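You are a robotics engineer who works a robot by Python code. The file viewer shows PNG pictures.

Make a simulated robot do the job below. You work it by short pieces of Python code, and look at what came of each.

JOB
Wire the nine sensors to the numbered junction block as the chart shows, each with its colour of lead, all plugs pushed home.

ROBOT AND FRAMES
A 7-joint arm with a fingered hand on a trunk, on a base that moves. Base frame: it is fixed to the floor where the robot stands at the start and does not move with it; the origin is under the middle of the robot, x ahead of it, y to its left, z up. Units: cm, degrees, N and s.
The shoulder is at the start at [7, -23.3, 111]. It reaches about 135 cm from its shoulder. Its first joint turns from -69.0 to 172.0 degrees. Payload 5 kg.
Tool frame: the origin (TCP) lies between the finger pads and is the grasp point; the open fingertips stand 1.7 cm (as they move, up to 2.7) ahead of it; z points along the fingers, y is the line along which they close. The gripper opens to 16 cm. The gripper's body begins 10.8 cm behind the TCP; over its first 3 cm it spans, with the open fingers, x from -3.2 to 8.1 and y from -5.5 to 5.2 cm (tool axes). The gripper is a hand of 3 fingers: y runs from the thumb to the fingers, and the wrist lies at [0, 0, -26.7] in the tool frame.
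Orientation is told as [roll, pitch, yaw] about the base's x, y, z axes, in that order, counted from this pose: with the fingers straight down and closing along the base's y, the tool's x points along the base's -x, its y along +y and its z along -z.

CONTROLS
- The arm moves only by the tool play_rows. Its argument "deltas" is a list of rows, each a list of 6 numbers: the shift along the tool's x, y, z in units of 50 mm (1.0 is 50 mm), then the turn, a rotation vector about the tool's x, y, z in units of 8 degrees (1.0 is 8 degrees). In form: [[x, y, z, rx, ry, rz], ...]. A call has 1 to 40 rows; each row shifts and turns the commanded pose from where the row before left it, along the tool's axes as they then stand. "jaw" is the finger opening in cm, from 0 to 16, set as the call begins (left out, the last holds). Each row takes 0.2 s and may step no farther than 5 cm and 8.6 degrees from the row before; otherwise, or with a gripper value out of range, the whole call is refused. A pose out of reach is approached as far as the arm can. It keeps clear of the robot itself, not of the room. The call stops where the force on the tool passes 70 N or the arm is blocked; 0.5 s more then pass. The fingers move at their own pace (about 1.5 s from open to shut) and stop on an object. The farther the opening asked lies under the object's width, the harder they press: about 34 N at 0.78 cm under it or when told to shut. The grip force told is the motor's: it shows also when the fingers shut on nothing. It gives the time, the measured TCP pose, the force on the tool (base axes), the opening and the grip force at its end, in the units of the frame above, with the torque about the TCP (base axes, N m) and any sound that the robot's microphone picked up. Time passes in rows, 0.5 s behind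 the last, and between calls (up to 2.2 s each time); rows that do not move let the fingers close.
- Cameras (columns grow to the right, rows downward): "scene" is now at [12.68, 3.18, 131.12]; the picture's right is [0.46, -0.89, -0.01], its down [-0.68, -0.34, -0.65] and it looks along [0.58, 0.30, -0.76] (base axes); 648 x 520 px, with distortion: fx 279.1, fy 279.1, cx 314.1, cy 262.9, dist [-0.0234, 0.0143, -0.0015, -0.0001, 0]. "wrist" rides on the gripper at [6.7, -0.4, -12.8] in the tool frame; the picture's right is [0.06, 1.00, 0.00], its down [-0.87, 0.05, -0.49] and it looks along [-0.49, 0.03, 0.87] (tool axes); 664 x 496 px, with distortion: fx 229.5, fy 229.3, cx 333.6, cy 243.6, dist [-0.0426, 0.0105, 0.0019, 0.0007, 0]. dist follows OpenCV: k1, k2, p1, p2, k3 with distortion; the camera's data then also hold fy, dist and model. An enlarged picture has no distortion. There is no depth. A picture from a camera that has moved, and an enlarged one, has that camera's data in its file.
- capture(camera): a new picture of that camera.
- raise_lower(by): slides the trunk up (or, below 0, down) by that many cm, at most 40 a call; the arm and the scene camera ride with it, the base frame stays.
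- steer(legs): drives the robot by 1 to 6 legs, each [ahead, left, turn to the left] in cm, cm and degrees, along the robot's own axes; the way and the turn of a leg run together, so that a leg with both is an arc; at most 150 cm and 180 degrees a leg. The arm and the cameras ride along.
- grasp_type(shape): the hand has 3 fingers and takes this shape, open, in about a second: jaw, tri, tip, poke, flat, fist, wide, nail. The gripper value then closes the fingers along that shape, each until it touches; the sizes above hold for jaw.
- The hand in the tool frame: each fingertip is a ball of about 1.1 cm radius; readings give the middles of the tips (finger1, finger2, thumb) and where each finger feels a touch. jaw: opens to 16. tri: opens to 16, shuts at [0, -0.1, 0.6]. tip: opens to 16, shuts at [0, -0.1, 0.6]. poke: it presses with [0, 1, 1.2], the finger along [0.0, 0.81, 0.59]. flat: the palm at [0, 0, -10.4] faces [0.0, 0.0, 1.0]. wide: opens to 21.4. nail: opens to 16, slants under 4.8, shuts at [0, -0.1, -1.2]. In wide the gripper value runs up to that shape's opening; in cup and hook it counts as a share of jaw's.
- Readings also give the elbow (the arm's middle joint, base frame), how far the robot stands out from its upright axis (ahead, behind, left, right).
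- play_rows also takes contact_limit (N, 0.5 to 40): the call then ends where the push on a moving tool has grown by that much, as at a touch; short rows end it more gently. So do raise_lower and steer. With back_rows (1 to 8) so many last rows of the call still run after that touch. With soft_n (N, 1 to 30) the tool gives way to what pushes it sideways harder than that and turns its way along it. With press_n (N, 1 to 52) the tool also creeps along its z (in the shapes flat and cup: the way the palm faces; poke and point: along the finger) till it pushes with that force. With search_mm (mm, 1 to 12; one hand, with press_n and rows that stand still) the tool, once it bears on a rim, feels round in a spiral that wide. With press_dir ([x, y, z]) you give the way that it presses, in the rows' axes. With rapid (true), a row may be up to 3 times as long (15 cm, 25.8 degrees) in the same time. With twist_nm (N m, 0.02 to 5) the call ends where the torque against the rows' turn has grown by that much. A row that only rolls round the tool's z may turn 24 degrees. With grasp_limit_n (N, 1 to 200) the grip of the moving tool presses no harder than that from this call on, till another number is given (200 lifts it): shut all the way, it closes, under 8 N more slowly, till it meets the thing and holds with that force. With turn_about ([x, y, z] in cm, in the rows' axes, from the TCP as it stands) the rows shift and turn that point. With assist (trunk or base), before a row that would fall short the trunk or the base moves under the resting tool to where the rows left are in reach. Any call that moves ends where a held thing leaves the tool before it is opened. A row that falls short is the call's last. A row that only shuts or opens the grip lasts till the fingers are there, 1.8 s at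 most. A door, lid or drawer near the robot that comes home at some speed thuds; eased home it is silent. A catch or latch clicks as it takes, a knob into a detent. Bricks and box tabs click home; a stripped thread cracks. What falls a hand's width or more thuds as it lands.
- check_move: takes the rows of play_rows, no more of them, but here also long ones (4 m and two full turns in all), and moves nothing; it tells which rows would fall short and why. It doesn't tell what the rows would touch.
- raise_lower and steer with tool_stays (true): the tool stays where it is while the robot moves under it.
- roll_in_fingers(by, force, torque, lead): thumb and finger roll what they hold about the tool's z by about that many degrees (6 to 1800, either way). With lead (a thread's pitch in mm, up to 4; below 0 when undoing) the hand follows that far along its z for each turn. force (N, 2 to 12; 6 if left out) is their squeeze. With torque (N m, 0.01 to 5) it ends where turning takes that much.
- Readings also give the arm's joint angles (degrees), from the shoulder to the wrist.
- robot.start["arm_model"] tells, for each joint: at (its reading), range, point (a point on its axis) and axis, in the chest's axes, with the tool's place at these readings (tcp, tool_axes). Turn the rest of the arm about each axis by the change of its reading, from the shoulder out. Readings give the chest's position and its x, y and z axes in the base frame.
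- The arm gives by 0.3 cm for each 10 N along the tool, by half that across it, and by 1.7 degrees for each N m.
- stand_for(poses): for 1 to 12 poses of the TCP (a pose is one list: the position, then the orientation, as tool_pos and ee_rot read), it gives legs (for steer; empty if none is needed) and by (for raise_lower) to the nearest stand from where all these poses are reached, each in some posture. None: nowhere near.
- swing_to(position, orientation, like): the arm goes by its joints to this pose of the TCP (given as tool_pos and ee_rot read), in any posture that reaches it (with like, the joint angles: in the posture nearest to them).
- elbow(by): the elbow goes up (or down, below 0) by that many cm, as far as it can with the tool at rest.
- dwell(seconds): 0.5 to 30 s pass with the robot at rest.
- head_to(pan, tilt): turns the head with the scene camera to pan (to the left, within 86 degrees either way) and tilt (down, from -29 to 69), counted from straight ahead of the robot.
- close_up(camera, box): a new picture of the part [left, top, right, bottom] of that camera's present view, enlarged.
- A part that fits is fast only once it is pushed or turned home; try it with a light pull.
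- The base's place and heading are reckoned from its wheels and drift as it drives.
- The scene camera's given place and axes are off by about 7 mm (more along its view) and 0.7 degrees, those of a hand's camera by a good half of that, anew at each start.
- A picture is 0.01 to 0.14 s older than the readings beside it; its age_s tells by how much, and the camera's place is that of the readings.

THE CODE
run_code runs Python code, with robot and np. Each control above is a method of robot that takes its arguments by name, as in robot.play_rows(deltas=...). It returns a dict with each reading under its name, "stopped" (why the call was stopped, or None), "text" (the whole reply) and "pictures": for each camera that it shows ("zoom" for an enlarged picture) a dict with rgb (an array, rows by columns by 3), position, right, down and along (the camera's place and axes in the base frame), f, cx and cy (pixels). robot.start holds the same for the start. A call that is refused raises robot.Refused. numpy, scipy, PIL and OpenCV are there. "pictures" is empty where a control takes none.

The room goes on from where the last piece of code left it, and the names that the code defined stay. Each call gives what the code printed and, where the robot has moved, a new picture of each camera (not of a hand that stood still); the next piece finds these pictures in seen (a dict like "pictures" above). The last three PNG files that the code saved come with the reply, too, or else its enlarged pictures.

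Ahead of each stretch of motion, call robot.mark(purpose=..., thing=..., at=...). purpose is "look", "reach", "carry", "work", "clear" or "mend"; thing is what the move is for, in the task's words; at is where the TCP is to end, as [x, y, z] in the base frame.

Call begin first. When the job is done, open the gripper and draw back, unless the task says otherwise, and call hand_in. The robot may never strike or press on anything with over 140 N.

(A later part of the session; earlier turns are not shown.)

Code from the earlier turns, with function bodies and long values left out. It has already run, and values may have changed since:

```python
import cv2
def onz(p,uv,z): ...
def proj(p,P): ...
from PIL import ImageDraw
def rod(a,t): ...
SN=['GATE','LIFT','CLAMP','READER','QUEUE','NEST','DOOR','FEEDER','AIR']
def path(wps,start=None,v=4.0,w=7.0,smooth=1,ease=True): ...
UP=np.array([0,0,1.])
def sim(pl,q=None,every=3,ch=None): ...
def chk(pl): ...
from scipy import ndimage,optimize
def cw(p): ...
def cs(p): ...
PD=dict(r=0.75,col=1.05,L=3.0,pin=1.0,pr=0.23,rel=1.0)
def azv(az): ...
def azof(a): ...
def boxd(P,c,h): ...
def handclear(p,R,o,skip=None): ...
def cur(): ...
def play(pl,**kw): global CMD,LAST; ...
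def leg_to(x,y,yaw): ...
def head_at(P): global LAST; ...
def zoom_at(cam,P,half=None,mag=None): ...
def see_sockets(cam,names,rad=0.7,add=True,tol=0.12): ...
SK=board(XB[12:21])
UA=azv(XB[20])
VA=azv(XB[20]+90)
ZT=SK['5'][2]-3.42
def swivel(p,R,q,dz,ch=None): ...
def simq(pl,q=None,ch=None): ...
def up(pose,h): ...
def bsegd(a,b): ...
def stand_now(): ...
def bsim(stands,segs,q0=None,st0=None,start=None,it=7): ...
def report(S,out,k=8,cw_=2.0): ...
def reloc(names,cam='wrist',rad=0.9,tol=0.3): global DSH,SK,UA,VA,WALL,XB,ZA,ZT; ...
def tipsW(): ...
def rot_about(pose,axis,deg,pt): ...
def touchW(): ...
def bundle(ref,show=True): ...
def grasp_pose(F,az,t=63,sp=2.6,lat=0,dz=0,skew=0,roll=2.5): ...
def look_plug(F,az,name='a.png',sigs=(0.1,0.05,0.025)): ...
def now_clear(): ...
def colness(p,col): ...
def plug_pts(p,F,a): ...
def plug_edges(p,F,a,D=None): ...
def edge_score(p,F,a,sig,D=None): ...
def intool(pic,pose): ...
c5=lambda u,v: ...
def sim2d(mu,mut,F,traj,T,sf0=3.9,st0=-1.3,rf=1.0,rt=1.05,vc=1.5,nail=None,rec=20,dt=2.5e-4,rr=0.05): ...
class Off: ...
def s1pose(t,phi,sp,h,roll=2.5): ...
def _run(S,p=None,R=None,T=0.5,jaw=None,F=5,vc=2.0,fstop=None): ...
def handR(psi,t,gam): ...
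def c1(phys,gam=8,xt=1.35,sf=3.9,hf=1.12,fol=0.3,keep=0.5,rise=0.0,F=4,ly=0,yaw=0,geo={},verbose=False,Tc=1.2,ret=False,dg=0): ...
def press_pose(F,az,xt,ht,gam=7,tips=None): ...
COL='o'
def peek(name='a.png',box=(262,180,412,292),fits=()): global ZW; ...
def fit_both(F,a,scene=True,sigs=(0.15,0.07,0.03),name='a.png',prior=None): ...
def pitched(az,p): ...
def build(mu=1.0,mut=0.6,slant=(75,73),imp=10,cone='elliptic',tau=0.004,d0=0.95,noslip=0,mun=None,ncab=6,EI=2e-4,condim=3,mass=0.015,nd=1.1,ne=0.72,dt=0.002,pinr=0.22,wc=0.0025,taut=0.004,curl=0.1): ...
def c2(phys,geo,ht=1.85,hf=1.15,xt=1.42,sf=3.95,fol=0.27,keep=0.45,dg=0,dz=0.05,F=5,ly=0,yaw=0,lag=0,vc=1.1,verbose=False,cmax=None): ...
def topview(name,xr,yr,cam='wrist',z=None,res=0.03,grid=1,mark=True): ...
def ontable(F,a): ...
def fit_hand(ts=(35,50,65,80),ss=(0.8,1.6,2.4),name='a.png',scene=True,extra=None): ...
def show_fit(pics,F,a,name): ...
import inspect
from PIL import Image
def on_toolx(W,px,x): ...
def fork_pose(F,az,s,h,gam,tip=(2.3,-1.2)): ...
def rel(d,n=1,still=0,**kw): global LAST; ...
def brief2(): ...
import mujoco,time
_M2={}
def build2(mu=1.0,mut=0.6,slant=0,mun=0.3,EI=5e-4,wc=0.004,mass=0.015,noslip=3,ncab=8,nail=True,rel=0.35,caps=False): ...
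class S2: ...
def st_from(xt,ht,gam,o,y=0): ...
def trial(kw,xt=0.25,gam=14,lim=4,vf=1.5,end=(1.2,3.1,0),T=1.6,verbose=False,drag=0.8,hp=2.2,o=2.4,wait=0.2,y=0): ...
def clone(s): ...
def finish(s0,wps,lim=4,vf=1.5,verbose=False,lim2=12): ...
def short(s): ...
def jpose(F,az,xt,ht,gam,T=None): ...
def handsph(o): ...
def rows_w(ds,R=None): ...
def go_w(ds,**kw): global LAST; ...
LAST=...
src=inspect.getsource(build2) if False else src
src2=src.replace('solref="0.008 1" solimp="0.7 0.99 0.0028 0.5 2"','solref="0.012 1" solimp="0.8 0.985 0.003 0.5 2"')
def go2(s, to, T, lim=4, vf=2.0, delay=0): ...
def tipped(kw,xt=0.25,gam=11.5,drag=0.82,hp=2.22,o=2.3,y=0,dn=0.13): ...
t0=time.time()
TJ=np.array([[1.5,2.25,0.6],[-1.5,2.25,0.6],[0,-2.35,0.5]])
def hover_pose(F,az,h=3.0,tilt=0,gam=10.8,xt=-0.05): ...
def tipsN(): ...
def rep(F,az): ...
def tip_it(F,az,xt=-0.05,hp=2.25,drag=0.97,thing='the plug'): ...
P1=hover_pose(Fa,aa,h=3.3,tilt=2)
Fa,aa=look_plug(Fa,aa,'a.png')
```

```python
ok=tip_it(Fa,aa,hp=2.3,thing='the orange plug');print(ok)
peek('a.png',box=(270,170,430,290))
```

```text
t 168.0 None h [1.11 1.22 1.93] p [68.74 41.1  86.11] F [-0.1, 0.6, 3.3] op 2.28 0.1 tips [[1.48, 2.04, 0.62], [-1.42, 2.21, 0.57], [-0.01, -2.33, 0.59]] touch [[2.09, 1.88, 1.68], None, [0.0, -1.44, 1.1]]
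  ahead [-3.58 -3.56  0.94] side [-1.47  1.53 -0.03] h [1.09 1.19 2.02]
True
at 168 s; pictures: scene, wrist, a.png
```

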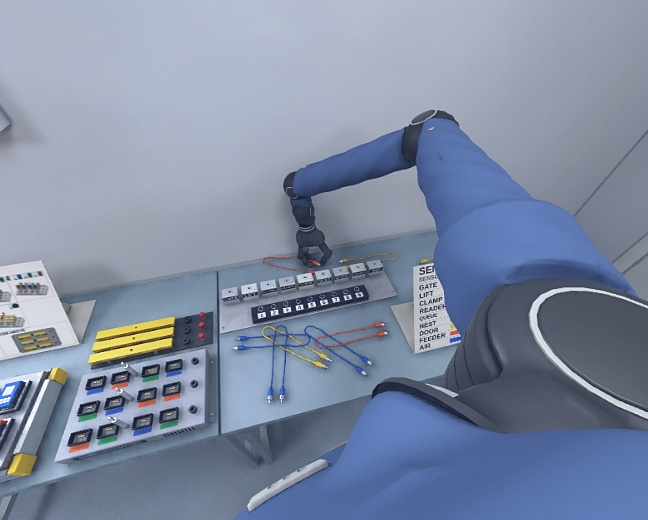

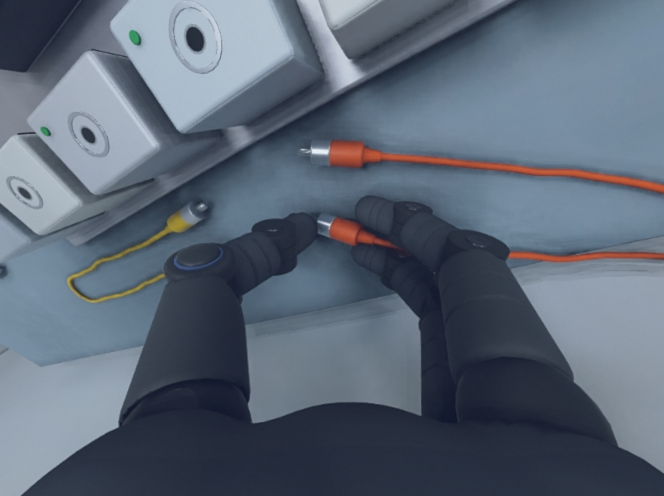

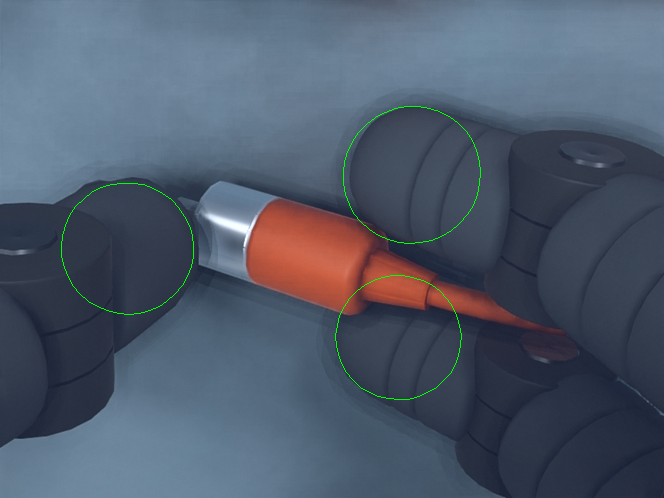

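```python
a=azv(aa)
Fp,ap=fit_both(Fa-a*0.0-UP*0.05,pitched(aa,20),name='a.png',prior=ontable)
print('F ahead',(Fp-Fa)@a)
W=cw(robot.capture(camera='wrist')['pictures']['wrist'])
print(LAST['text'])
zs=zoom_at('scene',[Fa+np.array([0,25,30]),Fa+np.array([0,-10,-1])]);Image.fromarray(zs['rgb']).save('b.png')
LAST=robot.dwell(seconds=0.5);brief2();print(LAST['torque'])
```

```text
plug F [68.37 40.   84.65] a [-0.27 -0.86 -0.43] pitch 25.4 az -107.6 score 0.50 | tool F [-0.01 -0.89  1.63] a [-0.04 -0.82  0.58] | s [ 3.03  3.09 -0.57] rad [1.62 1.79 1.68]
F ahead -0.3018460107479829
time: 168.0
tool_pos: [68.65, 41.17, 86.17]
ee_rot: [-9.9, -1.8, -20.9]
ft_force: [-0.1, 0.6, 3.3]
torque: [0.04, 0.05, 0.0]
opening: 2.28
grip_force: 0.1
shape: jaw
fingertips: [[1.48, 2.04, 0.62], [-1.42, 2.21, 0.57], [-0.01, -2.33, 0.59]]
touch: [[2.09, 1.88, 1.68], -, [0.0, -1.44, 1.1]]
joint angles: [84.3, 48.2, -117.2, 78.0, -67.9, -1.0, 82.2]
elbow: [47.68, 18.18, 144.32]
joints allow a turn about the tool's z of: [90.0, -260.0]
trunk travel left (down, up): [-89.0, 5.0]
robot x, y, heading: [-24.15, 49.52, 29.6]
stands out: [87.4, 28.0, 28.0, 73.1]
chest position: [-23.08, 49.24, 150.08]
chest axes: [[0.8682, 0.4962, -0.0044], [-0.4962, 0.8682, 0.0051], [0.0064, -0.0023, 1.0]]
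head pan, tilt: [-36.9, 46.8]
t 168.7 None h [1.09 1.22 1.92] p [68.72 41.06 86.1 ] F [-0.24, -0.15, 0.97] op 2.32 0.0 tips [[1.5, 2.23, 0.6], [-1.42, 2.21, 0.57], [-0.01, -2.33, 0.59]] touch [[1.87, 1.86, 1.6], None, None]
[0.03, 0.0, -0.04]
at 169 s; pictures: scene, wrist, a.png, b.png
```

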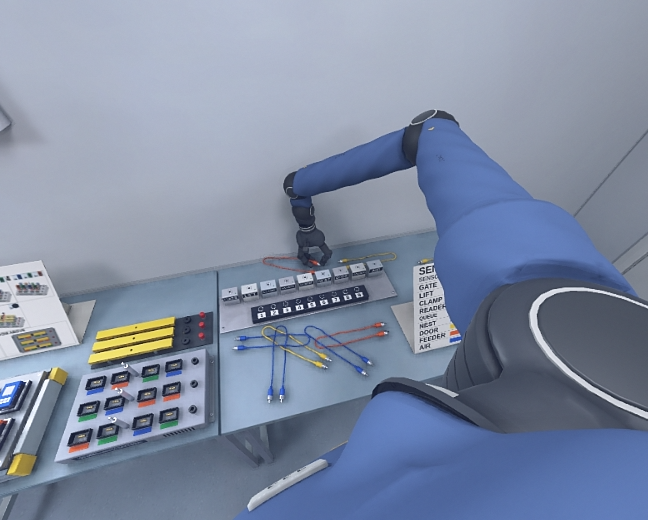

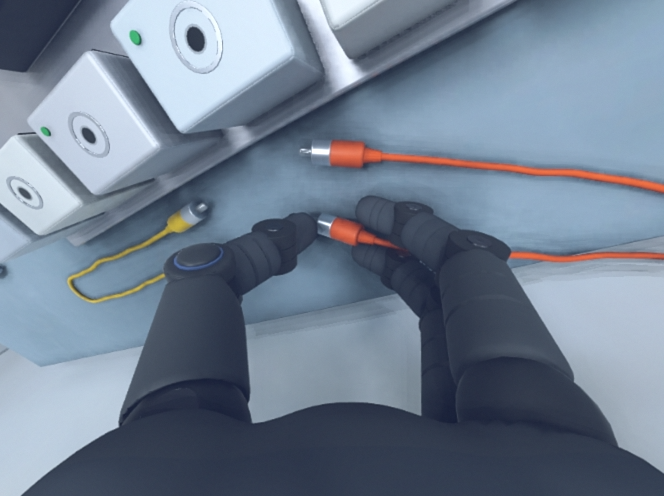

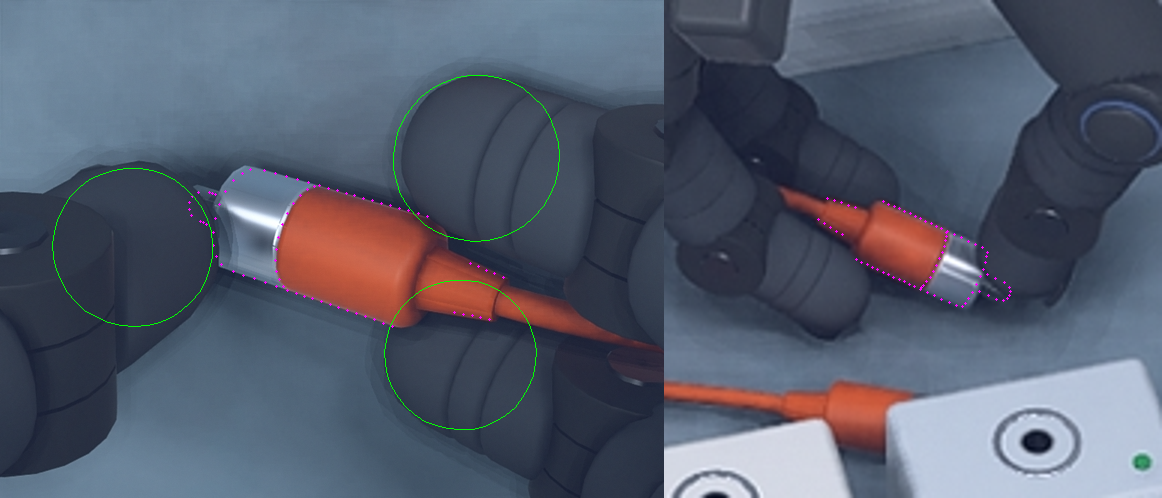

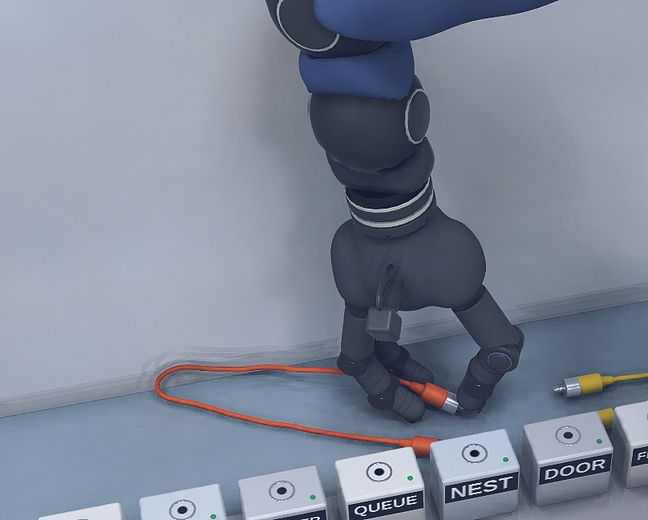

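```python
def pit(s): return np.degrees(np.arcsin(-s.plug()[1][2]))
t0=time.time()
runs=[(0.31,0.85,2.25,0.15),(0.19,0.82,2.23,0.13),(0.38,0.82,2.22,0.13),(-0.05,0.97,2.3,0.15)]
for mu,mut in ((0.3,0.3),(0.4,0.15),(0.4,0.22),(0.5,0.1),(0.5,0.15),(0.5,0.22)):
    o=[]
    for xt,dr,hp,dn in runs:
        s=tipped(dict(mu=mu,mut=mut,EI=3e-4,wc=0.003),xt=xt,drag=dr,hp=hp+0.04,dn=dn,gam=10);s.go(s.st,0.4);o.append('%2.0f F%.2f'%(pit(s),s.plug()[0][0]))
    print(mu,mut,o)
print(time.time()-t0)
```

```text
0.3 0.3 ['-0 F0.19', '28 F0.35', '-0 F0.22', '25 F0.32']
0.4 0.15 ['-0 F0.22', '23 F-0.02', '-0 F0.25', '29 F0.36']
0.4 0.22 ['-0 F0.20', '31 F0.38', '-0 F0.24', '29 F0.35']
0.5 0.1 ['33 F0.25', '32 F0.40', ' 0 F0.27', '20 F0.71']
0.5 0.15 ['33 F0.40', '32 F0.41', '-0 F0.26', '32 F0.39']
0.5 0.22 ['32 F0.40', '32 F0.40', '-0 F0.24', '32 F0.39']
14.746116399765015
at 169 s; pictures: none, as the robot has not moved
```

```python
def full(kw,xt,drag,hp=2.29,dn=0.1,gam=11,o=2.3,hold=0.85,fw=0.1,delay=0.2,vb=False):
    s=tipped(dict(EI=3e-4,wc=0.003,ncab=6,**kw),xt=xt,drag=drag,hp=hp,dn=dn,gam=gam,o=o);s.go(s.st,0.1);p0=pit(s)
    if vb: print(s.info())
    if p0<8: return '  flat       '
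    go2(s,s.st+[fw,0,0,0,0],hold-delay)
    if vb: print(s.info())
    go2(s,s.st+[0.3,0,2.0,0,0],0.8);go2(s,s.st,0.3,lim=8)
    return '%2.0f>'%p0+short(s).strip()
t0=time.time()
FR=[dict(mu=0.4,mut=0.15),dict(mu=0.5,mut=0.1),dict(mu=0.5,mut=0.25),dict(mu=0.65,mut=0.6)]
for xt,dr in ((0.1,0.55),(0.1,0.7),(-0.1,0.7),(0.25,0.7),(0.1,0.85)):
    print(xt,dr,[full(k,xt,dr) for k in FR])
print(time.time()-t0)
```

```text
0.1 0.55 ['23>75/3.2/2.5', '23>75/3.1/2.4', '23>74/3.1/2.4', '23>71/3.2/2.3']
0.1 0.7 ['27>80/2.6/2.1', '29>78/2.7/2.2', '29>78/2.8/2.3', '29>75/2.9/2.2']
-0.1 0.7 ['23>73/3.3/2.5', '  flat       ', '26>75/3.1/2.4', '27>73/3.0/2.3']
0.25 0.7 ['29>80/2.5/2.0', '32>78/2.5/2.0', '30>78/2.6/2.1', '30>75/2.7/2.0']
0.1 0.85 ['29>80/2.5/2.0', '32>78/2.6/2.1', '32>78/2.7/2.1', '32>75/2.7/2.0']
21.588725566864014
at 169 s; pictures: none, as the robot has not moved
```

```python
p,R=cur();a=azv(-110)
robot.mark(purpose='mend',thing='orange lead plug, let it down',at=list(map(float,p-a*1.2+UP*1.1)))
go_w([UP*0.4-a*0.4,UP*0.4-a*0.5,UP*0.3-a*0.3],jaw=5.0);brief2()
Fa,aa=look_plug(Fp,-110,'a.png',sigs=(0.3,0.15,0.07,0.03));rep(Fa,aa)
```

```text
t 169.6 None h [2.07 2.31 3.52] p [69.2  42.14 87.39] F [-1.0, 0.1, 1.0] op 4.91 0.1 tips [[1.49, 3.62, 0.67], [-1.55, 3.49, 0.55], [-0.04, -3.65, 0.5]] touch None
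plug [68.25 39.63 84.75] az -111.6 score 0.30
  ahead [-4.79 -4.83 -0.29] side [-1.54  1.46 -0.01] h [2.37 2.47 3.3 ]
at 170 s; pictures: scene, wrist, a.png
```

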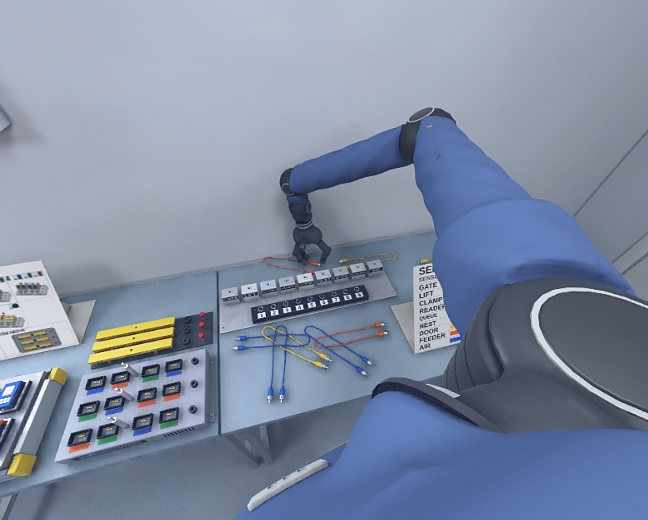

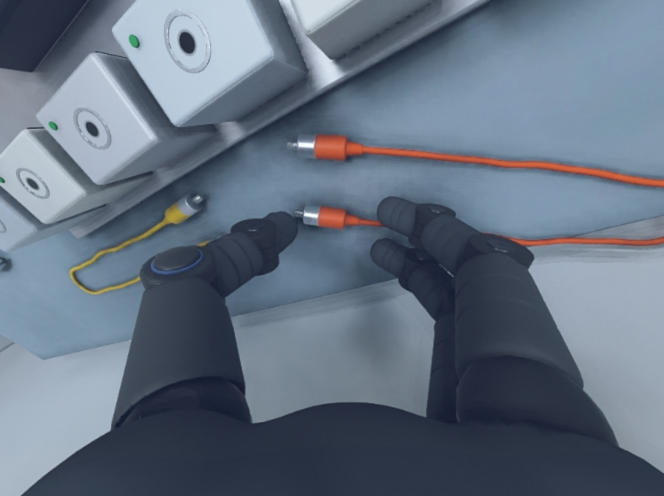

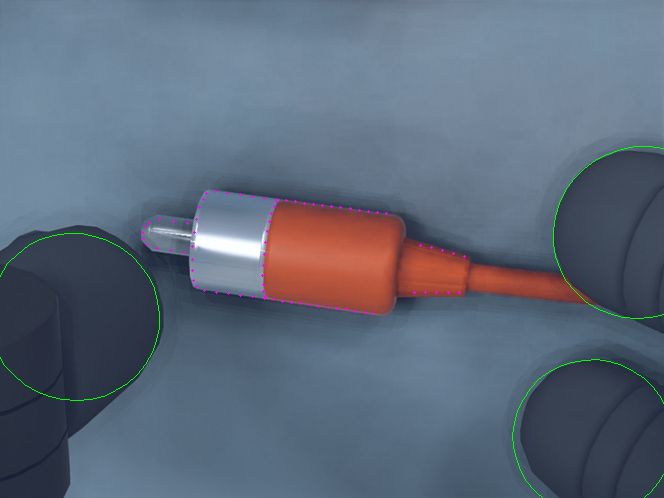

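```python
def tip_it(F,az,xt=0.1,hp=2.25,drag=0.72,thing='the plug'):
    a=azv(az);l=np.cross(UP,a);T=tipsN();th=T[2]
    side=-(0.75*(th-F)@l+0.25*(T[:2].mean(0)-F)@l)
    c=a*(xt-(th-F)@a)+l*side;dz=hp-(th[2]-ZT);n=np.linalg.norm(c)
    rows=([c] if n>0.25 else [])+[(c if n<=0.25 else 0*c)+UP*(dz+0.35),-UP*0.3,a*drag*0.1-UP*0.05,a*drag*0.35-UP*0.03,a*drag*0.35-UP*0.03,a*drag*0.2-UP*0.03]
    robot.mark(purpose='work',thing='tip '+thing+' up by its collar',at=list(map(float,cur()[0]+sum(rows))))
    go_w(rows);brief2();rep(F,az)
    t=LAST.get('touch');return bool(t and t[2] is not None and 1.15<t[2][2]<1.6 and t[2][1]>-1.98)
P1=hover_pose(Fa,aa,h=2.95,xt=0.1,gam=11);print(handclear(*P1,2.3))
robot.mark(purpose='reach',thing='orange lead plug',at=list(map(float,P1[0])))
r=play(path([P1],v=0.5,w=2)+[P1],jaw=2.3)
Fa,aa=look_plug(Fa,aa,'b.png');rep(Fa,aa);print(LAST['fingertips'])
ok=tip_it(Fa,aa,thing='the orange plug');print(ok)
Fp,ap=fit_both(Fa+azv(aa)*0.33-UP*0.1,pitched(aa,28),name='a.png',prior=ontable);print((Fp-Fa)@azv(aa))
```

```text
{'table': 0.92, 'wall': -0.19, 'sens': 5.49, 'block': 14.47, 'chart': 35.11}
t 170.7 stop None pos [69.08 41.79 86.93] err [-0.02  0.02 -0.11] ang 0.5 F [0.6, 0.1, 0.5] open 2.37 grip 0.1 q [84.3, 47.9, -116.2, 76.7, -68.6, 1.1, 81.7] elb [47.68, 18.57, 144.56]
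    torque: [0.02, -0.03, 0.03] | fingertips: [[1.51, 2.23, 0.62], [-1.46, 2.21, 0.67], [0.0, -2.16, 0.42]] | joints allow a turn about the tool's z of: [100.0, -260.0]
plug [68.23 39.62 84.75] az -112.8 score 0.21
  ahead [-4.42 -4.48  0.07] side [-1.6   1.4  -0.02] h [1.97 1.98 2.83]
[[1.51, 2.23, 0.62], [-1.46, 2.21, 0.67], [0.0, -2.16, 0.42]]
t 172.3 None h [1.34 1.31 2.17] p [68.86 41.07 86.32] F [-0.3, -1.4, 7.4] op 2.39 0.0 tips [[1.51, 2.23, 0.62], [-1.46, 2.21, 0.67], [0.03, -2.38, 0.56]] touch [None, None, [0.02, -1.82, 1.2]]
  ahead [-3.68 -3.73  0.81] side [-1.51  1.49  0.06] h [1.35 1.37 2.23]
True
plug F [68.06 39.32 84.67] a [-0.34 -0.79 -0.51] pitch 30.5 az -113.3 score 0.43 | tool F [ 0.1  -1.62  1.95] a [ 0.02 -0.76  0.64] | s [3.77 3.79 0.32] rad [2.09 2.1  1.55]
0.3413369614456334
at 173 s; pictures: scene, wrist, b.png, a.png
```

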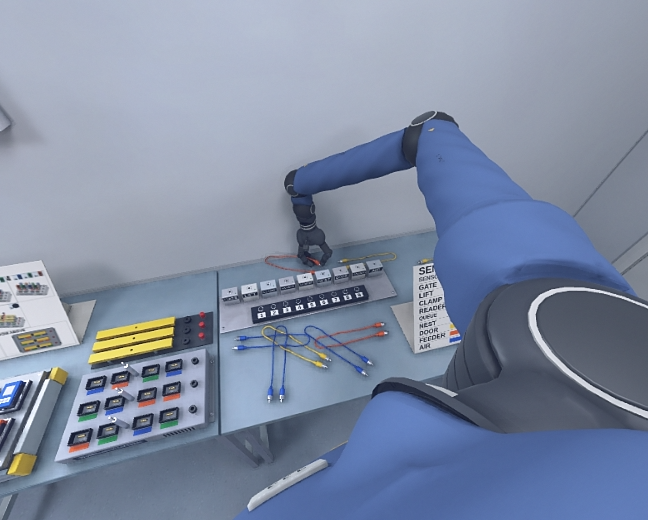

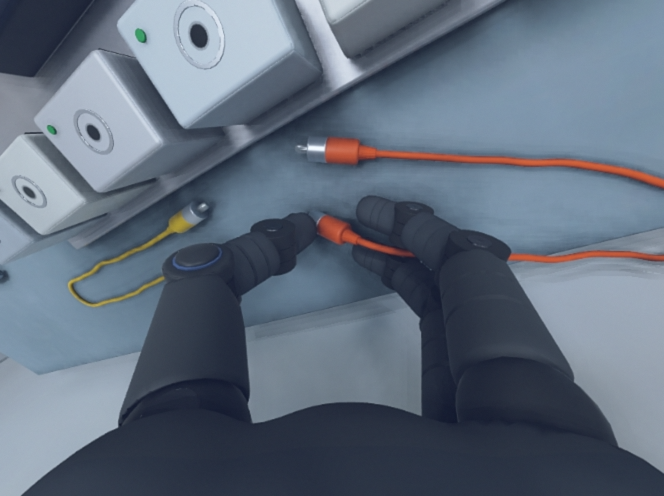

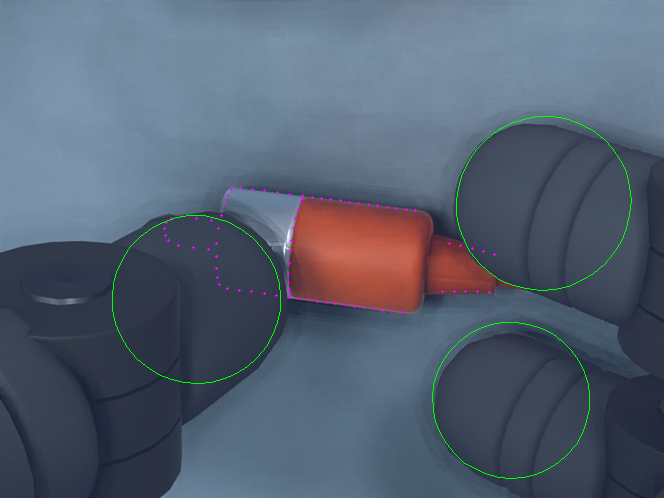

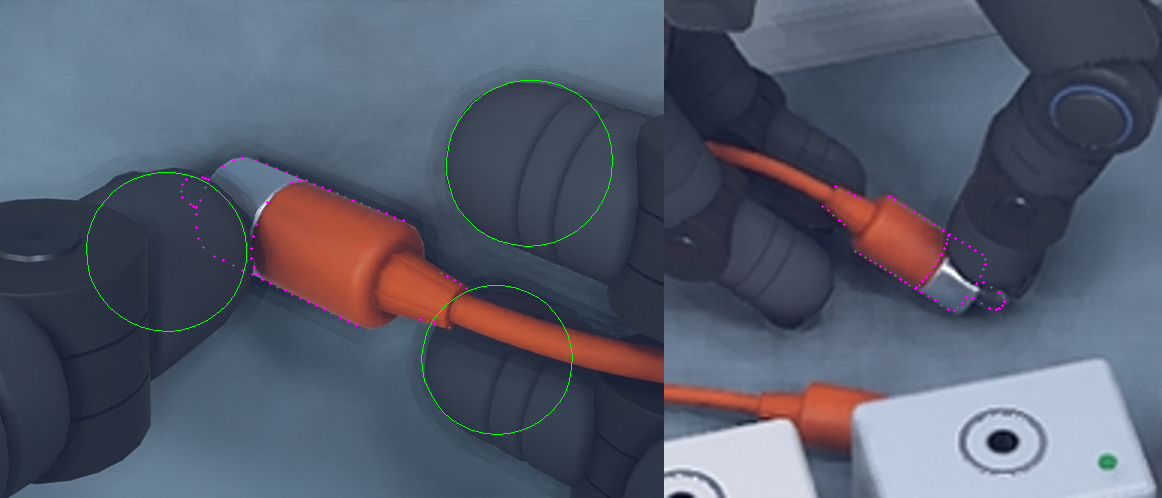

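```python
def close_rise(az,hold=4,rise=2.2,thing='the plug',lim=4):
    a=azv(az);robot.mark(purpose='reach',thing=thing,at=list(map(float,cur()[0]+UP*rise)))
    rows=[a*0.12/hold]*hold+[UP*0.3+a*0.05]+[(UP*(rise-0.3)+a*0.3)/4]*4+[a*0]*2
    go_w(rows,jaw=0,grasp_limit_n=lim);brief2()
close_rise(aa,thing='orange lead plug')
LAST=robot.dwell(seconds=0.5);brief2()
Fp,ap=fit_hand(ts=(55,75),ss=(1.2,1.7,2.2,2.7))
```

```text
t 175.5 None h [3.79 3.8  4.3 ] p [68.8  40.77 88.46] F [-0.25, 0.41, 0.27] op 0.88 4.0 tips [[1.53, 0.71, 0.56], [-1.49, 0.77, 0.56], [0.04, -2.04, 0.5]] touch [[0.71, 0.41, 0.36], [-0.73, 0.37, 0.42], [-0.12, -1.02, 0.89]]
t 176.0 None h [3.79 3.79 4.3 ] p [68.79 40.78 88.46] F [-0.09, -0.07, 0.33] op 0.87 4.4 tips [[1.53, 0.71, 0.56], [-1.49, 0.77, 0.56], [0.04, -2.04, 0.5]] touch [[0.66, 0.4, 0.42], [-0.74, 0.39, 0.39], [-0.11, -1.01, 0.9]]
plug F [68.74 40.06 86.72] pitch 61.4 az -89.6 score 0.22 | tool F [-0.2  -0.39  1.83] a [-0.18 -0.29  0.94] t 72.6 | s [1.82 1.31 0.81] rad [1.59 1.7  1.97]
at 176 s; pictures: scene, wrist, a.png
```

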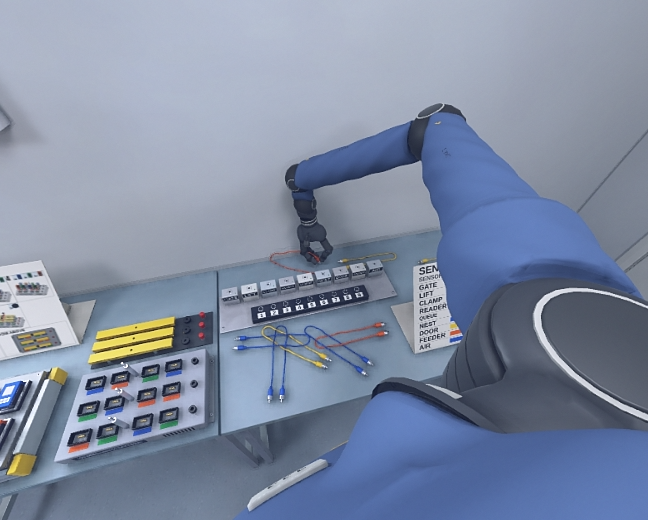

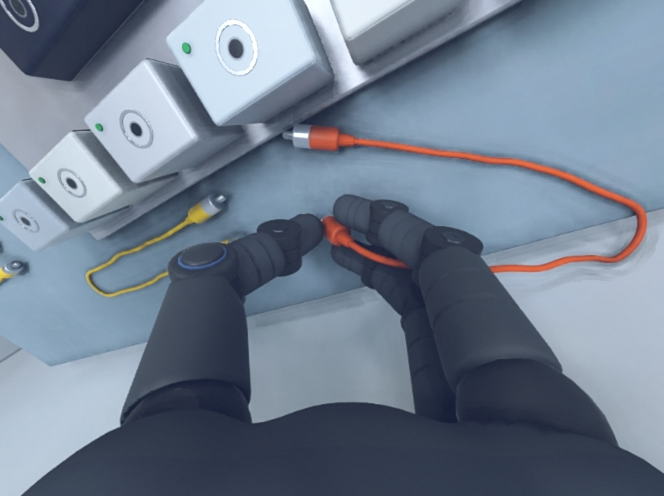

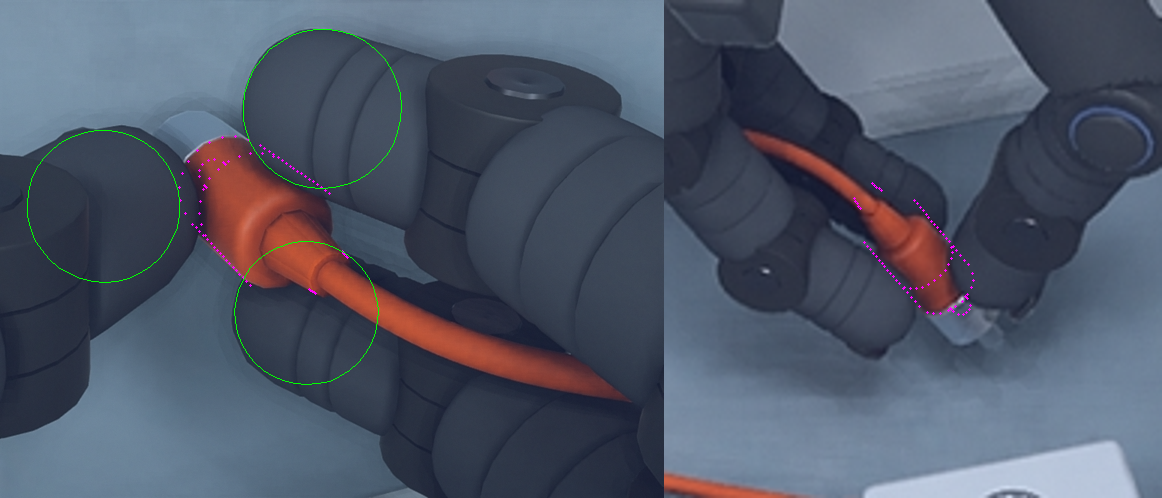

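```python
robot.mark(purpose='carry',thing='orange lead plug',at=list(map(float,cur()[0]+UP*3)))
go_w([UP*0.5,UP*1.0,UP*1.0,UP*0.5],jaw=0,grasp_limit_n=10);brief2()
LAST=robot.dwell(seconds=0.5);brief2()
peek('a.png',box=(295,195,375,255))
```

```text
t 177.3 None h [6.85 6.76 7.37] p [68.59 40.7  91.47] F [0.2, 0.7, 0.6] op 0.54 4.9 tips [[1.55, 0.66, 0.51], [-1.49, 0.57, 0.63], [0.04, -1.91, 0.41]] touch [[0.72, 0.31, 0.41], [-0.69, 0.43, 0.55], [-0.1, -0.84, 0.79]]
t 177.8 None h [6.84 6.75 7.36] p [68.59 40.7  91.46] F [0.04, 0.33, -0.2] op 0.53 4.6 tips [[1.55, 0.66, 0.51], [-1.49, 0.57, 0.63], [0.04, -1.91, 0.41]] touch [[0.64, 0.27, 0.42], [-0.72, 0.41, 0.53], [-0.13, -0.85, 0.82]]
at 178 s; pictures: scene, wrist, a.png
```

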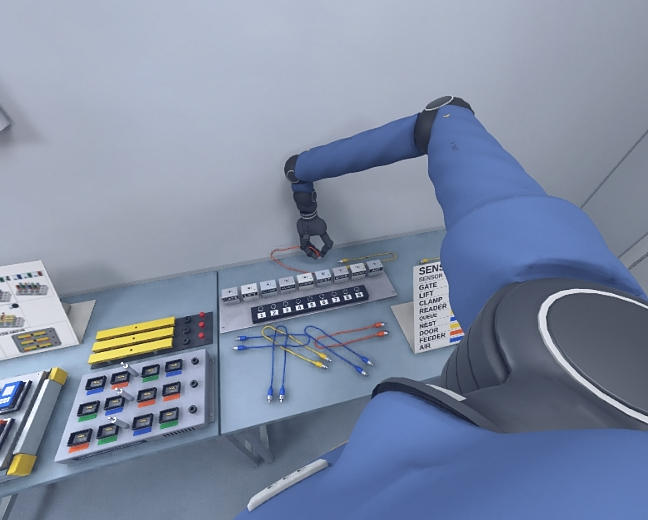

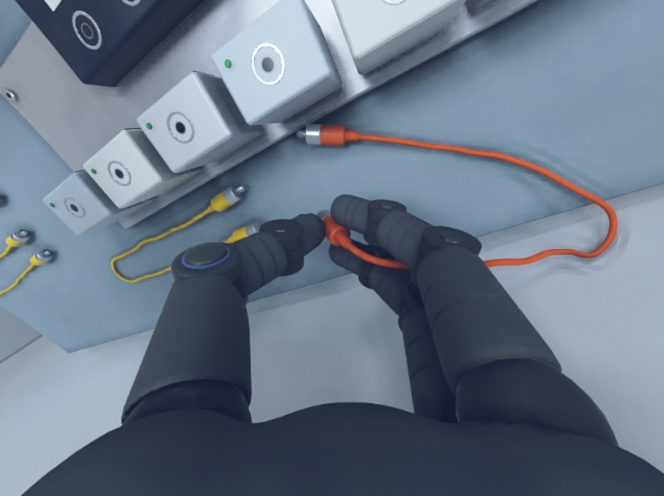

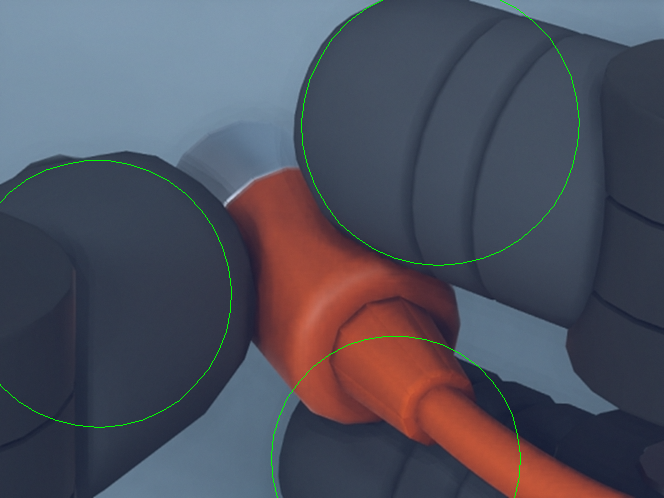

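```python
def fcaps(p,R,T):
    """finger capsules in world: (A,B,r)"""
    C=[]
    for k,t in enumerate(T):
        t=np.array([(1.5,-1.5,0)[k],t[1],t[2]])
        if k<2: j=t+[0,1.95,-1.75];n=np.array([t[0],4.1+0.55*t[1],-5.45]);r=1.08
        else: j=t+[0,-1.15,-2.35];n=np.array([0,-4.5+0.55*t[1],-5.4]);r=1.2
        C+=[(p+R@t,p+R@j,r),(p+R@j,p+R@n,r+0.12),(p+R@n,p+R@np.array([t[0],3.4*np.sign(n[1]),-11.5]),1.45)]
    return C
def hidden(P,cam,C,m=0.03):
    h=np.zeros(len(P),bool);V=cam-P;V/=np.linalg.norm(V,axis=1)[:,None]
    for A,B,r in C:
        for t in np.linspace(0,1,7):
            w=A+(B-A)*t-P;al=np.maximum((w*V).sum(1),0);h|=np.linalg.norm(w-V*al[:,None],axis=1)<r+m
    return h
def hand_pts(pic,F,a):
    c=np.array(pic['position'])-(F-a*2);v=c/np.linalg.norm(c);cr=c-(c@a)*a;d=np.linalg.norm(cr);e1=cr/d;e2=np.cross(a,e1);P=[];N=[];K=[];r=PD['r'];rr=0.2
    for sg in (1,-1):
        o=r/d*e1+sg*np.sqrt(1-(r/d)**2)*e2
        for s_ in np.linspace(1.15,2.8,10): P.append(F-a*s_+r*o);N.append(o);K.append(0)
        for s_ in np.linspace(0.1,1.0,5): P.append(F-a*s_+r*o);N.append(o);K.append(1)
        for s_ in np.linspace(3.25,3.95,6): P.append(F-a*s_+(0.40-0.13*(s_-3))*o);N.append(o);K.append(2)
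    for t in np.radians(np.linspace(-80,80,17)):
        rad=np.cos(t)*e1+np.sin(t)*e2;n=np.cross(np.cross(a,rad),v);n*=np.sign(n@a)
        P.append(F-a*PD['col']+r*rad);N.append(n/np.linalg.norm(n));K.append(0)
        P.append(F+r*rad);N.append(n/np.linalg.norm(n));K.append(1)
    if a@v<-0.1:
        for t in np.radians(np.linspace(97,263,22)):
            rad=np.cos(t)*e1+np.sin(t)*e2;b=np.arctan((rad@v)/(a@v));n=np.cos(b)*rad-np.sin(b)*a
            P.append(F-a*(PD['L']-rr)+(r-rr)*rad+rr*n);N.append(n);K.append(3)
    return np.array(P),np.array(N),np.array(K),(e1,e2,v)
def vis_mask(pic,F,a,C):
    P,N,K,(e1,e2,v)=hand_pts(pic,F,a);ok=~hidden(P,np.array(pic['position']),C,0.06)
    ok&=~((K==3)&(np.abs((P-F)@e2)<0.46))
    w=P-(F-a*3);t=np.where(abs(a@v)>1e-3,(w@a)/(a@v),0);q=w-t[:,None]*v
    ok&=~((K==2)&(np.linalg.norm(q,axis=1)<0.8))
    return ok
def hscore(pic,F,a,sig,ok):
    pxcm=pic['f']/np.linalg.norm(F-pic['position']);sp=max(0.7,round(sig*pxcm*2)/2);ch=pic.setdefault('_b2',{})
    if (sp,COL) not in ch: ch[sp,COL]=(cv2.GaussianBlur(colness(pic,COL),(0,0),sp),cv2.GaussianBlur(np.asarray(pic['rgb'],np.float32).mean(2),(0,0),sp))
    P,N,K,_=hand_pts(pic,F,a)
    if len(P)!=len(ok): return 0
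    P,N,K=P[ok],N[ok],K[ok];m=len(P)
    if m==0: return 0
    U=proj(pic,np.r_[P,P+0.01*N]);uv=U[:m];n=U[m:]-uv;n/=np.linalg.norm(n,axis=1)[:,None]+1e-12;q=np.r_[uv-n*sp*0.7,uv+n*sp*0.7]
    vc,vg=[ndimage.map_coordinates(im,[q[:,1],q[:,0]],order=1,mode='nearest') for im in ch[sp,COL]]
    g_=np.abs(vg[:m]-vg[m:]);return (np.maximum(vc[:m]-vc[m:],-0.05)[K!=1].sum()+0.25*(g_/(g_+25))[K==1].sum())/60
def inhand(name='a.png',scene=True,x0=None):
    global FT,AT,XH
    p,R=cur();T=np.array(LAST['fingertips']);fm=T[:2].mean(0);fm[0]=0;C=fcaps(p,R,T)
    c0=p+R@fm;pts=[c0+R@np.array(v) for v in ([0,-2.5,3.5],[0,1.5,-2.5],[0,-2.5,-2.5])]
    pics=[cw(zoom_at('wrist',pts,mag=6))]+([cs(zoom_at('scene',pts))] if scene else [])
    def un(x):  # s at the fingers, depth in groove, pitch, side, side tilt, scene shift(2)
        t=np.radians(x[2]);at=np.array([np.sin(np.radians(x[4])),-np.cos(t),np.sin(t)]);at/=np.linalg.norm(at)
        return fm+np.array([x[3],-np.sin(t)*x[1],-np.cos(t)*x[1]])+at*x[0],at
    def world(x,i):
        Ft,at=un(x);return p+R@Ft+(x[5]*np.array(pics[1]['right'])+x[6]*np.array(pics[1]['down']) if i else 0),R@at
    def pri(x):
        Ft,at=un(x);w=T[2]*[0,1,1]-Ft;rt=np.linalg.norm(np.cross(w,at))
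        return 1.5*x[3]**2+0.0008*x[4]**2+0.3*(rt-1.76)**2+0.15*(x[5]**2+x[6]**2)
    sc=np.array([1,1,14,1,14,1,1.])
    def opt(x,sig):
        ok=[vis_mask(pc,*world(x,i),C) for i,pc in enumerate(pics)]
        f=lambda y:-sum(hscore(pc,*world(x+y*sc,i),sig,ok[i]) for i,pc in enumerate(pics))+pri(x+y*sc)
        so=optimize.minimize(f,np.zeros(7),method='Nelder-Mead',options=dict(initial_simplex=np.vstack([np.zeros(7),np.eye(7)*sig*1.2]),xatol=3e-3,fatol=1e-4,maxfev=350));return x+so.x*sc,-so.fun
    c=[opt(np.array([s_,0.5,t,0,0,0,0.]),0.15) for s_,t in ([(1.7,70),(2.2,70),(2.7,70),(2.5,82)] if x0 is None else [(x0[0],x0[2])])]
    x=max(c,key=lambda z:z[1])[0]
    for sig in (0.1,0.05,0.03): x,s_=opt(x,sig)
    FT,AT=un(x);XH=x;ss=-(T*[0,1,1]+[[1.5,0,0],[-1.5,0,0],[0,0,0]]-FT)@AT
    print('in hand: s_f %.2f d %.2f pitch %.1f side %.2f tilt %.1f scene shift %s score %.2f | F'%(*x[:5],np.round(x[5:],2),s_),FT,'s',ss)
    ims=[]
    for i,pc in enumerate(pics):
        F,a=world(x,i);P=hand_pts(pc,F,a)[0][vis_mask(pc,F,a,C)];U=proj(pc,np.r_[P,[F+a*0.95]]);I=Image.fromarray(np.asarray(pc['rgb']).astype(np.uint8))
        if i:
            u,v=proj(pc,F-a*1.5)[0].astype(int);I=I.crop((u-62,v-62,u+62,v+62)).resize((496,496),Image.BICUBIC);U=(U-[u-62,v-62]+0.5)*4-0.5
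        D=ImageDraw.Draw(I)
        for k,(x_,y_) in enumerate(U): D.ellipse([x_-1.2,y_-1.2,x_+1.2,y_+1.2],fill=(0,255,0) if k==len(U)-1 else (255,0,255))
        ims.append(I)
    O=Image.new('RGB',(sum(i.width for i in ims),498));x_=0
    for i in ims: O.paste(i,(x_,0));x_+=i.width
    O.save(name);return FT,AT
t0=time.time();inhand('b.png',scene=False);inhand('a.png');print(time.time()-t0)
```

```text
in hand: s_f 2.41 d 0.55 pitch 68.7 side -0.01 tilt -0.8 scene shift [0.01 0.  ] score 0.12 | F [-0.04 -0.77  2.61] s [2.5  2.31 1.64]
in hand: s_f 2.40 d 0.55 pitch 68.6 side -0.01 tilt -0.6 scene shift [-0.03 -0.01] score 0.28 | F [-0.03 -0.77  2.61] s [2.49 2.32 1.63]
32.2231867313385
at 178 s; pictures: b.png, a.png
```

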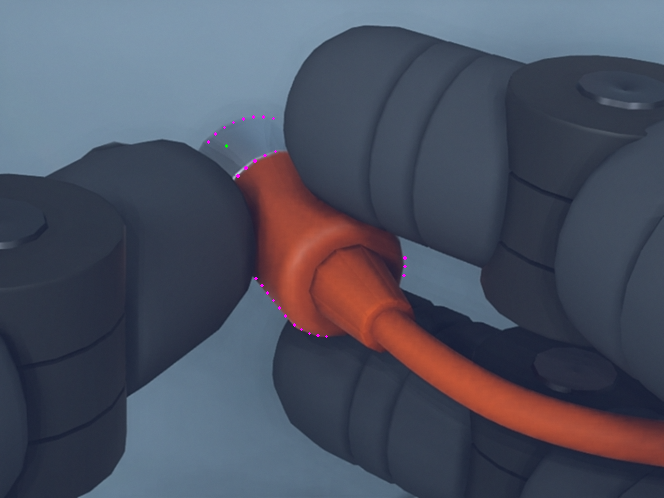

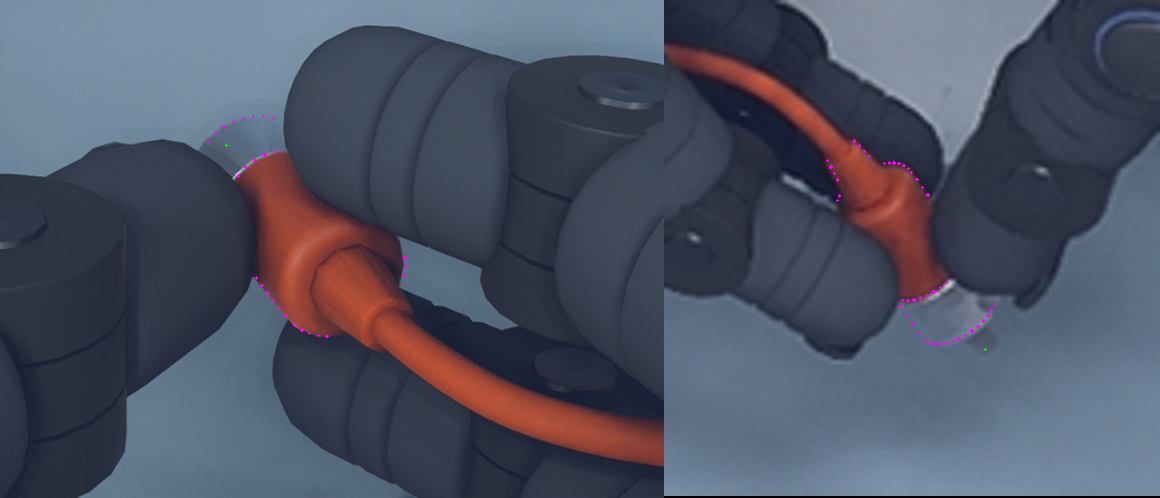

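```python
def ins_R(yaz,at=None):
    at=AT if at is None else at
    y=azv(yaz);R0=np.stack([np.cross(y,-UP),y,-UP],1);v=R0@at;ax=np.cross(v,-UP);n=np.linalg.norm(ax)
    return (rod(ax/n,np.arctan2(n,-v[2]))@R0) if n>1e-6 else R0
def ins2(k,yaz,h,d=0):
    R=ins_R(yaz);return SK[k]+d+UP*h-R@FT,R
def tip_clear(pl):
    o=[]
    for p,R in pl:
        P=np.array([p+R@(FT+AT*0.95),p+R@FT]);o.append(min((boxd(P,SK[k]-[0,0,3],np.array([2.15,2.8,3]))-[0,0.75]).min() for k in SN))
    return round(min(o),2)
def pathclear(pl,o,skip=None):
    C=[handclear(p,R,o,skip) for p,R in pl];return {k:min(c[k] for c in C) for k in C[0]}
p,R=cur();H=ins2('READER',75,2.6)
pl=path([(np.array([p[0]-1.5,p[1]+2,95.8]),R),(H[0]+UP*0.8,H[1]),H],v=2.5,w=6)
print(len(pl),pathclear(pl,0.5),tip_clear(pl));sim(pl,every=4);chk(pl)
robot.mark(purpose='carry',thing='orange lead plug to READER',at=list(map(float,H[0])))
r=play(pl)
inhand('a.png',x0=XH)
```

```text
11 {'table': 5.49, 'wall': 0.6, 'sens': 3.17, 'block': 8.03, 'chart': 27.79} 1.65
0 [68.6 40.7 91.5] [  88.   50. -117.   80.  -71.    2.   82.] e0.0 elb [ 48.  16. 147.] ([37.4, 35.0, 41.4, 39.0], 4.6)
4 [65.  44.9 95.9] [  93.   54. -117.   91.  -68.    1.   87.] e0.0 elb [ 47.  13. 150.] ([40.1, 36.9, 40.8, 38.0], 9.2)
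8 [58.7 51.6 96.1] [  87.   63. -110.  105.  -52.   -6.   85.] e0.0 elb [ 43.   5. 147.] ([37.1, 31.1, 34.7, 34.5], 16.6)
10 [56.8 53.6 95.3] [  82.   65. -107.  108.  -46.   -8.   83.] e0.0 elb [ 42.   3. 145.] ([35.4, 28.5, 32.8, 32.8], 18.5)
every row is in reach
fingertips at the last pose, as now bent (base frame): [[55.6, 54.7, 95.0], [58.5, 53.9, 94.9], [56.5, 52.0, 94.2]]
t 180.3 stop stopped in row 10: the held thing left the tool; the commanded pose is now the measured one pos [57.32 53.34 95.47] err [ 0.47 -0.24  0.14] ang 1.2 F [-0.3, 0.9, 0.1] open 0.0 grip 9.8 q [84.2, 64.0, -108.7, 108.0, -47.7, -7.8, 84.0] elb [41.53, 4.09, 146.25]
    torque: [0.01, -0.03, 0.01] | fingertips: [[1.56, 0.13, 0.58], [-1.49, 0.12, 0.48], [0.03, -1.19, 0.37]] | joints allow a turn about the tool's z of: [90.0, -260.0] | stopped in row 10: the held thing left the tool; the commanded pose is now the measured one
in hand: s_f 2.45 d -0.44 pitch 77.8 side -0.00 tilt 0.0 scene shift [0. 0.] score -0.00 | F [0.   0.04 3.02] s [2.4  2.5  2.33]
at 180 s; pictures: scene, wrist, a.png
```

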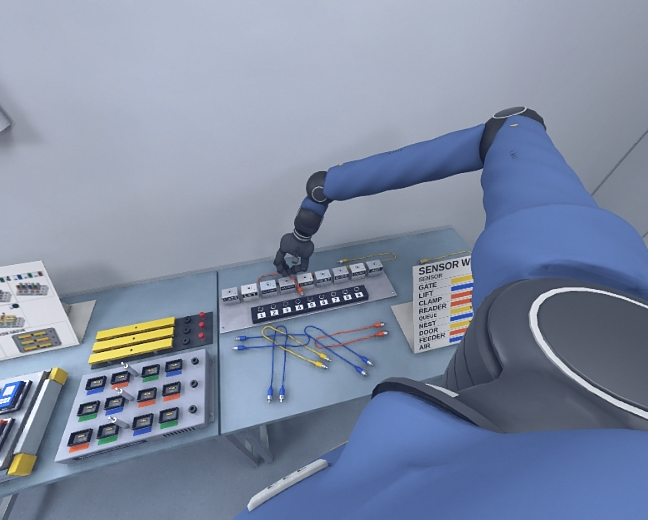

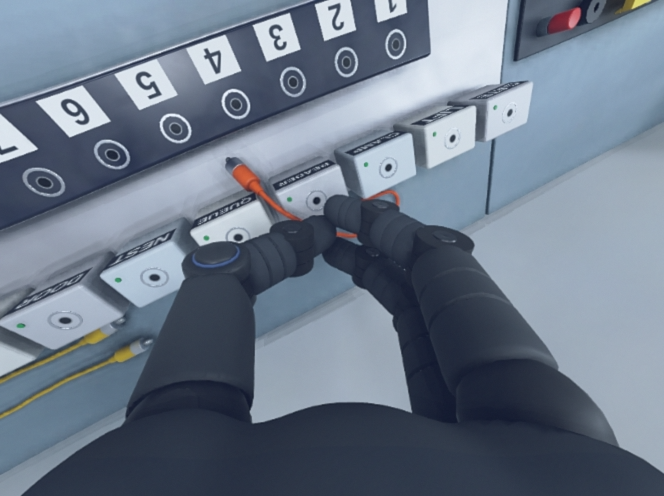

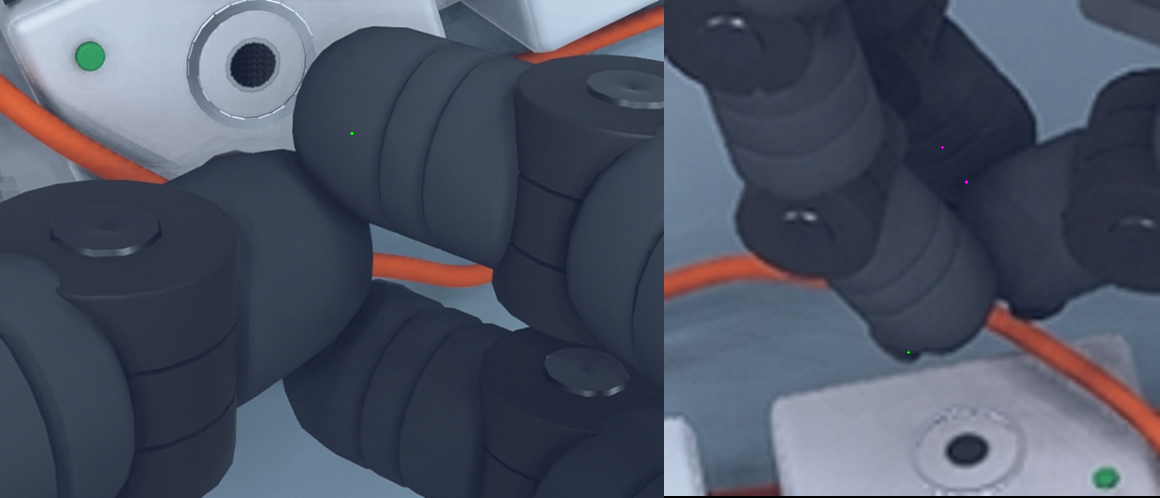

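```python
z1=zoom_at('scene',[SK['READER']+[0,16,4],SK['DOOR']+[8,0,4],SK['5']]);Image.fromarray(z1['rgb']).resize((1296,1040),Image.LANCZOS).save('b.png')
z2=robot.close_up(camera='wrist',box=[170,100,430,295])['pictures']['zoom'];Image.fromarray(z2['rgb']).resize((1328,996),Image.LANCZOS).save('c.png')
W=cw(robot.capture(camera='wrist')['pictures']['wrist'])
f=onz(W,(235,166),85.6);t=onz(W,(255,186),87.3);print(f,t)
Fp,ap=fit_both(f,f-t,name='a.png',sigs=(0.3,0.15,0.07,0.03))
print((Fp-SK['QUEUE'])@UA,(Fp-SK['QUEUE'])@VA)
```

```text
[53.39 48.48 85.6 ] [55.07 49.5  87.3 ]
plug F [53.23 48.35 85.53] a [-0.55 -0.36 -0.75] pitch 48.9 az -146.8 score 0.50 | tool F [ 2.57 -8.95  7.33] a [ 0.43 -0.72  0.54] | s [10.64 12.   10.46] rad [3.97 1.24 2.37]
-4.317046927931663 2.0396775960815465
at 180 s; pictures: b.png, c.png, a.png
```

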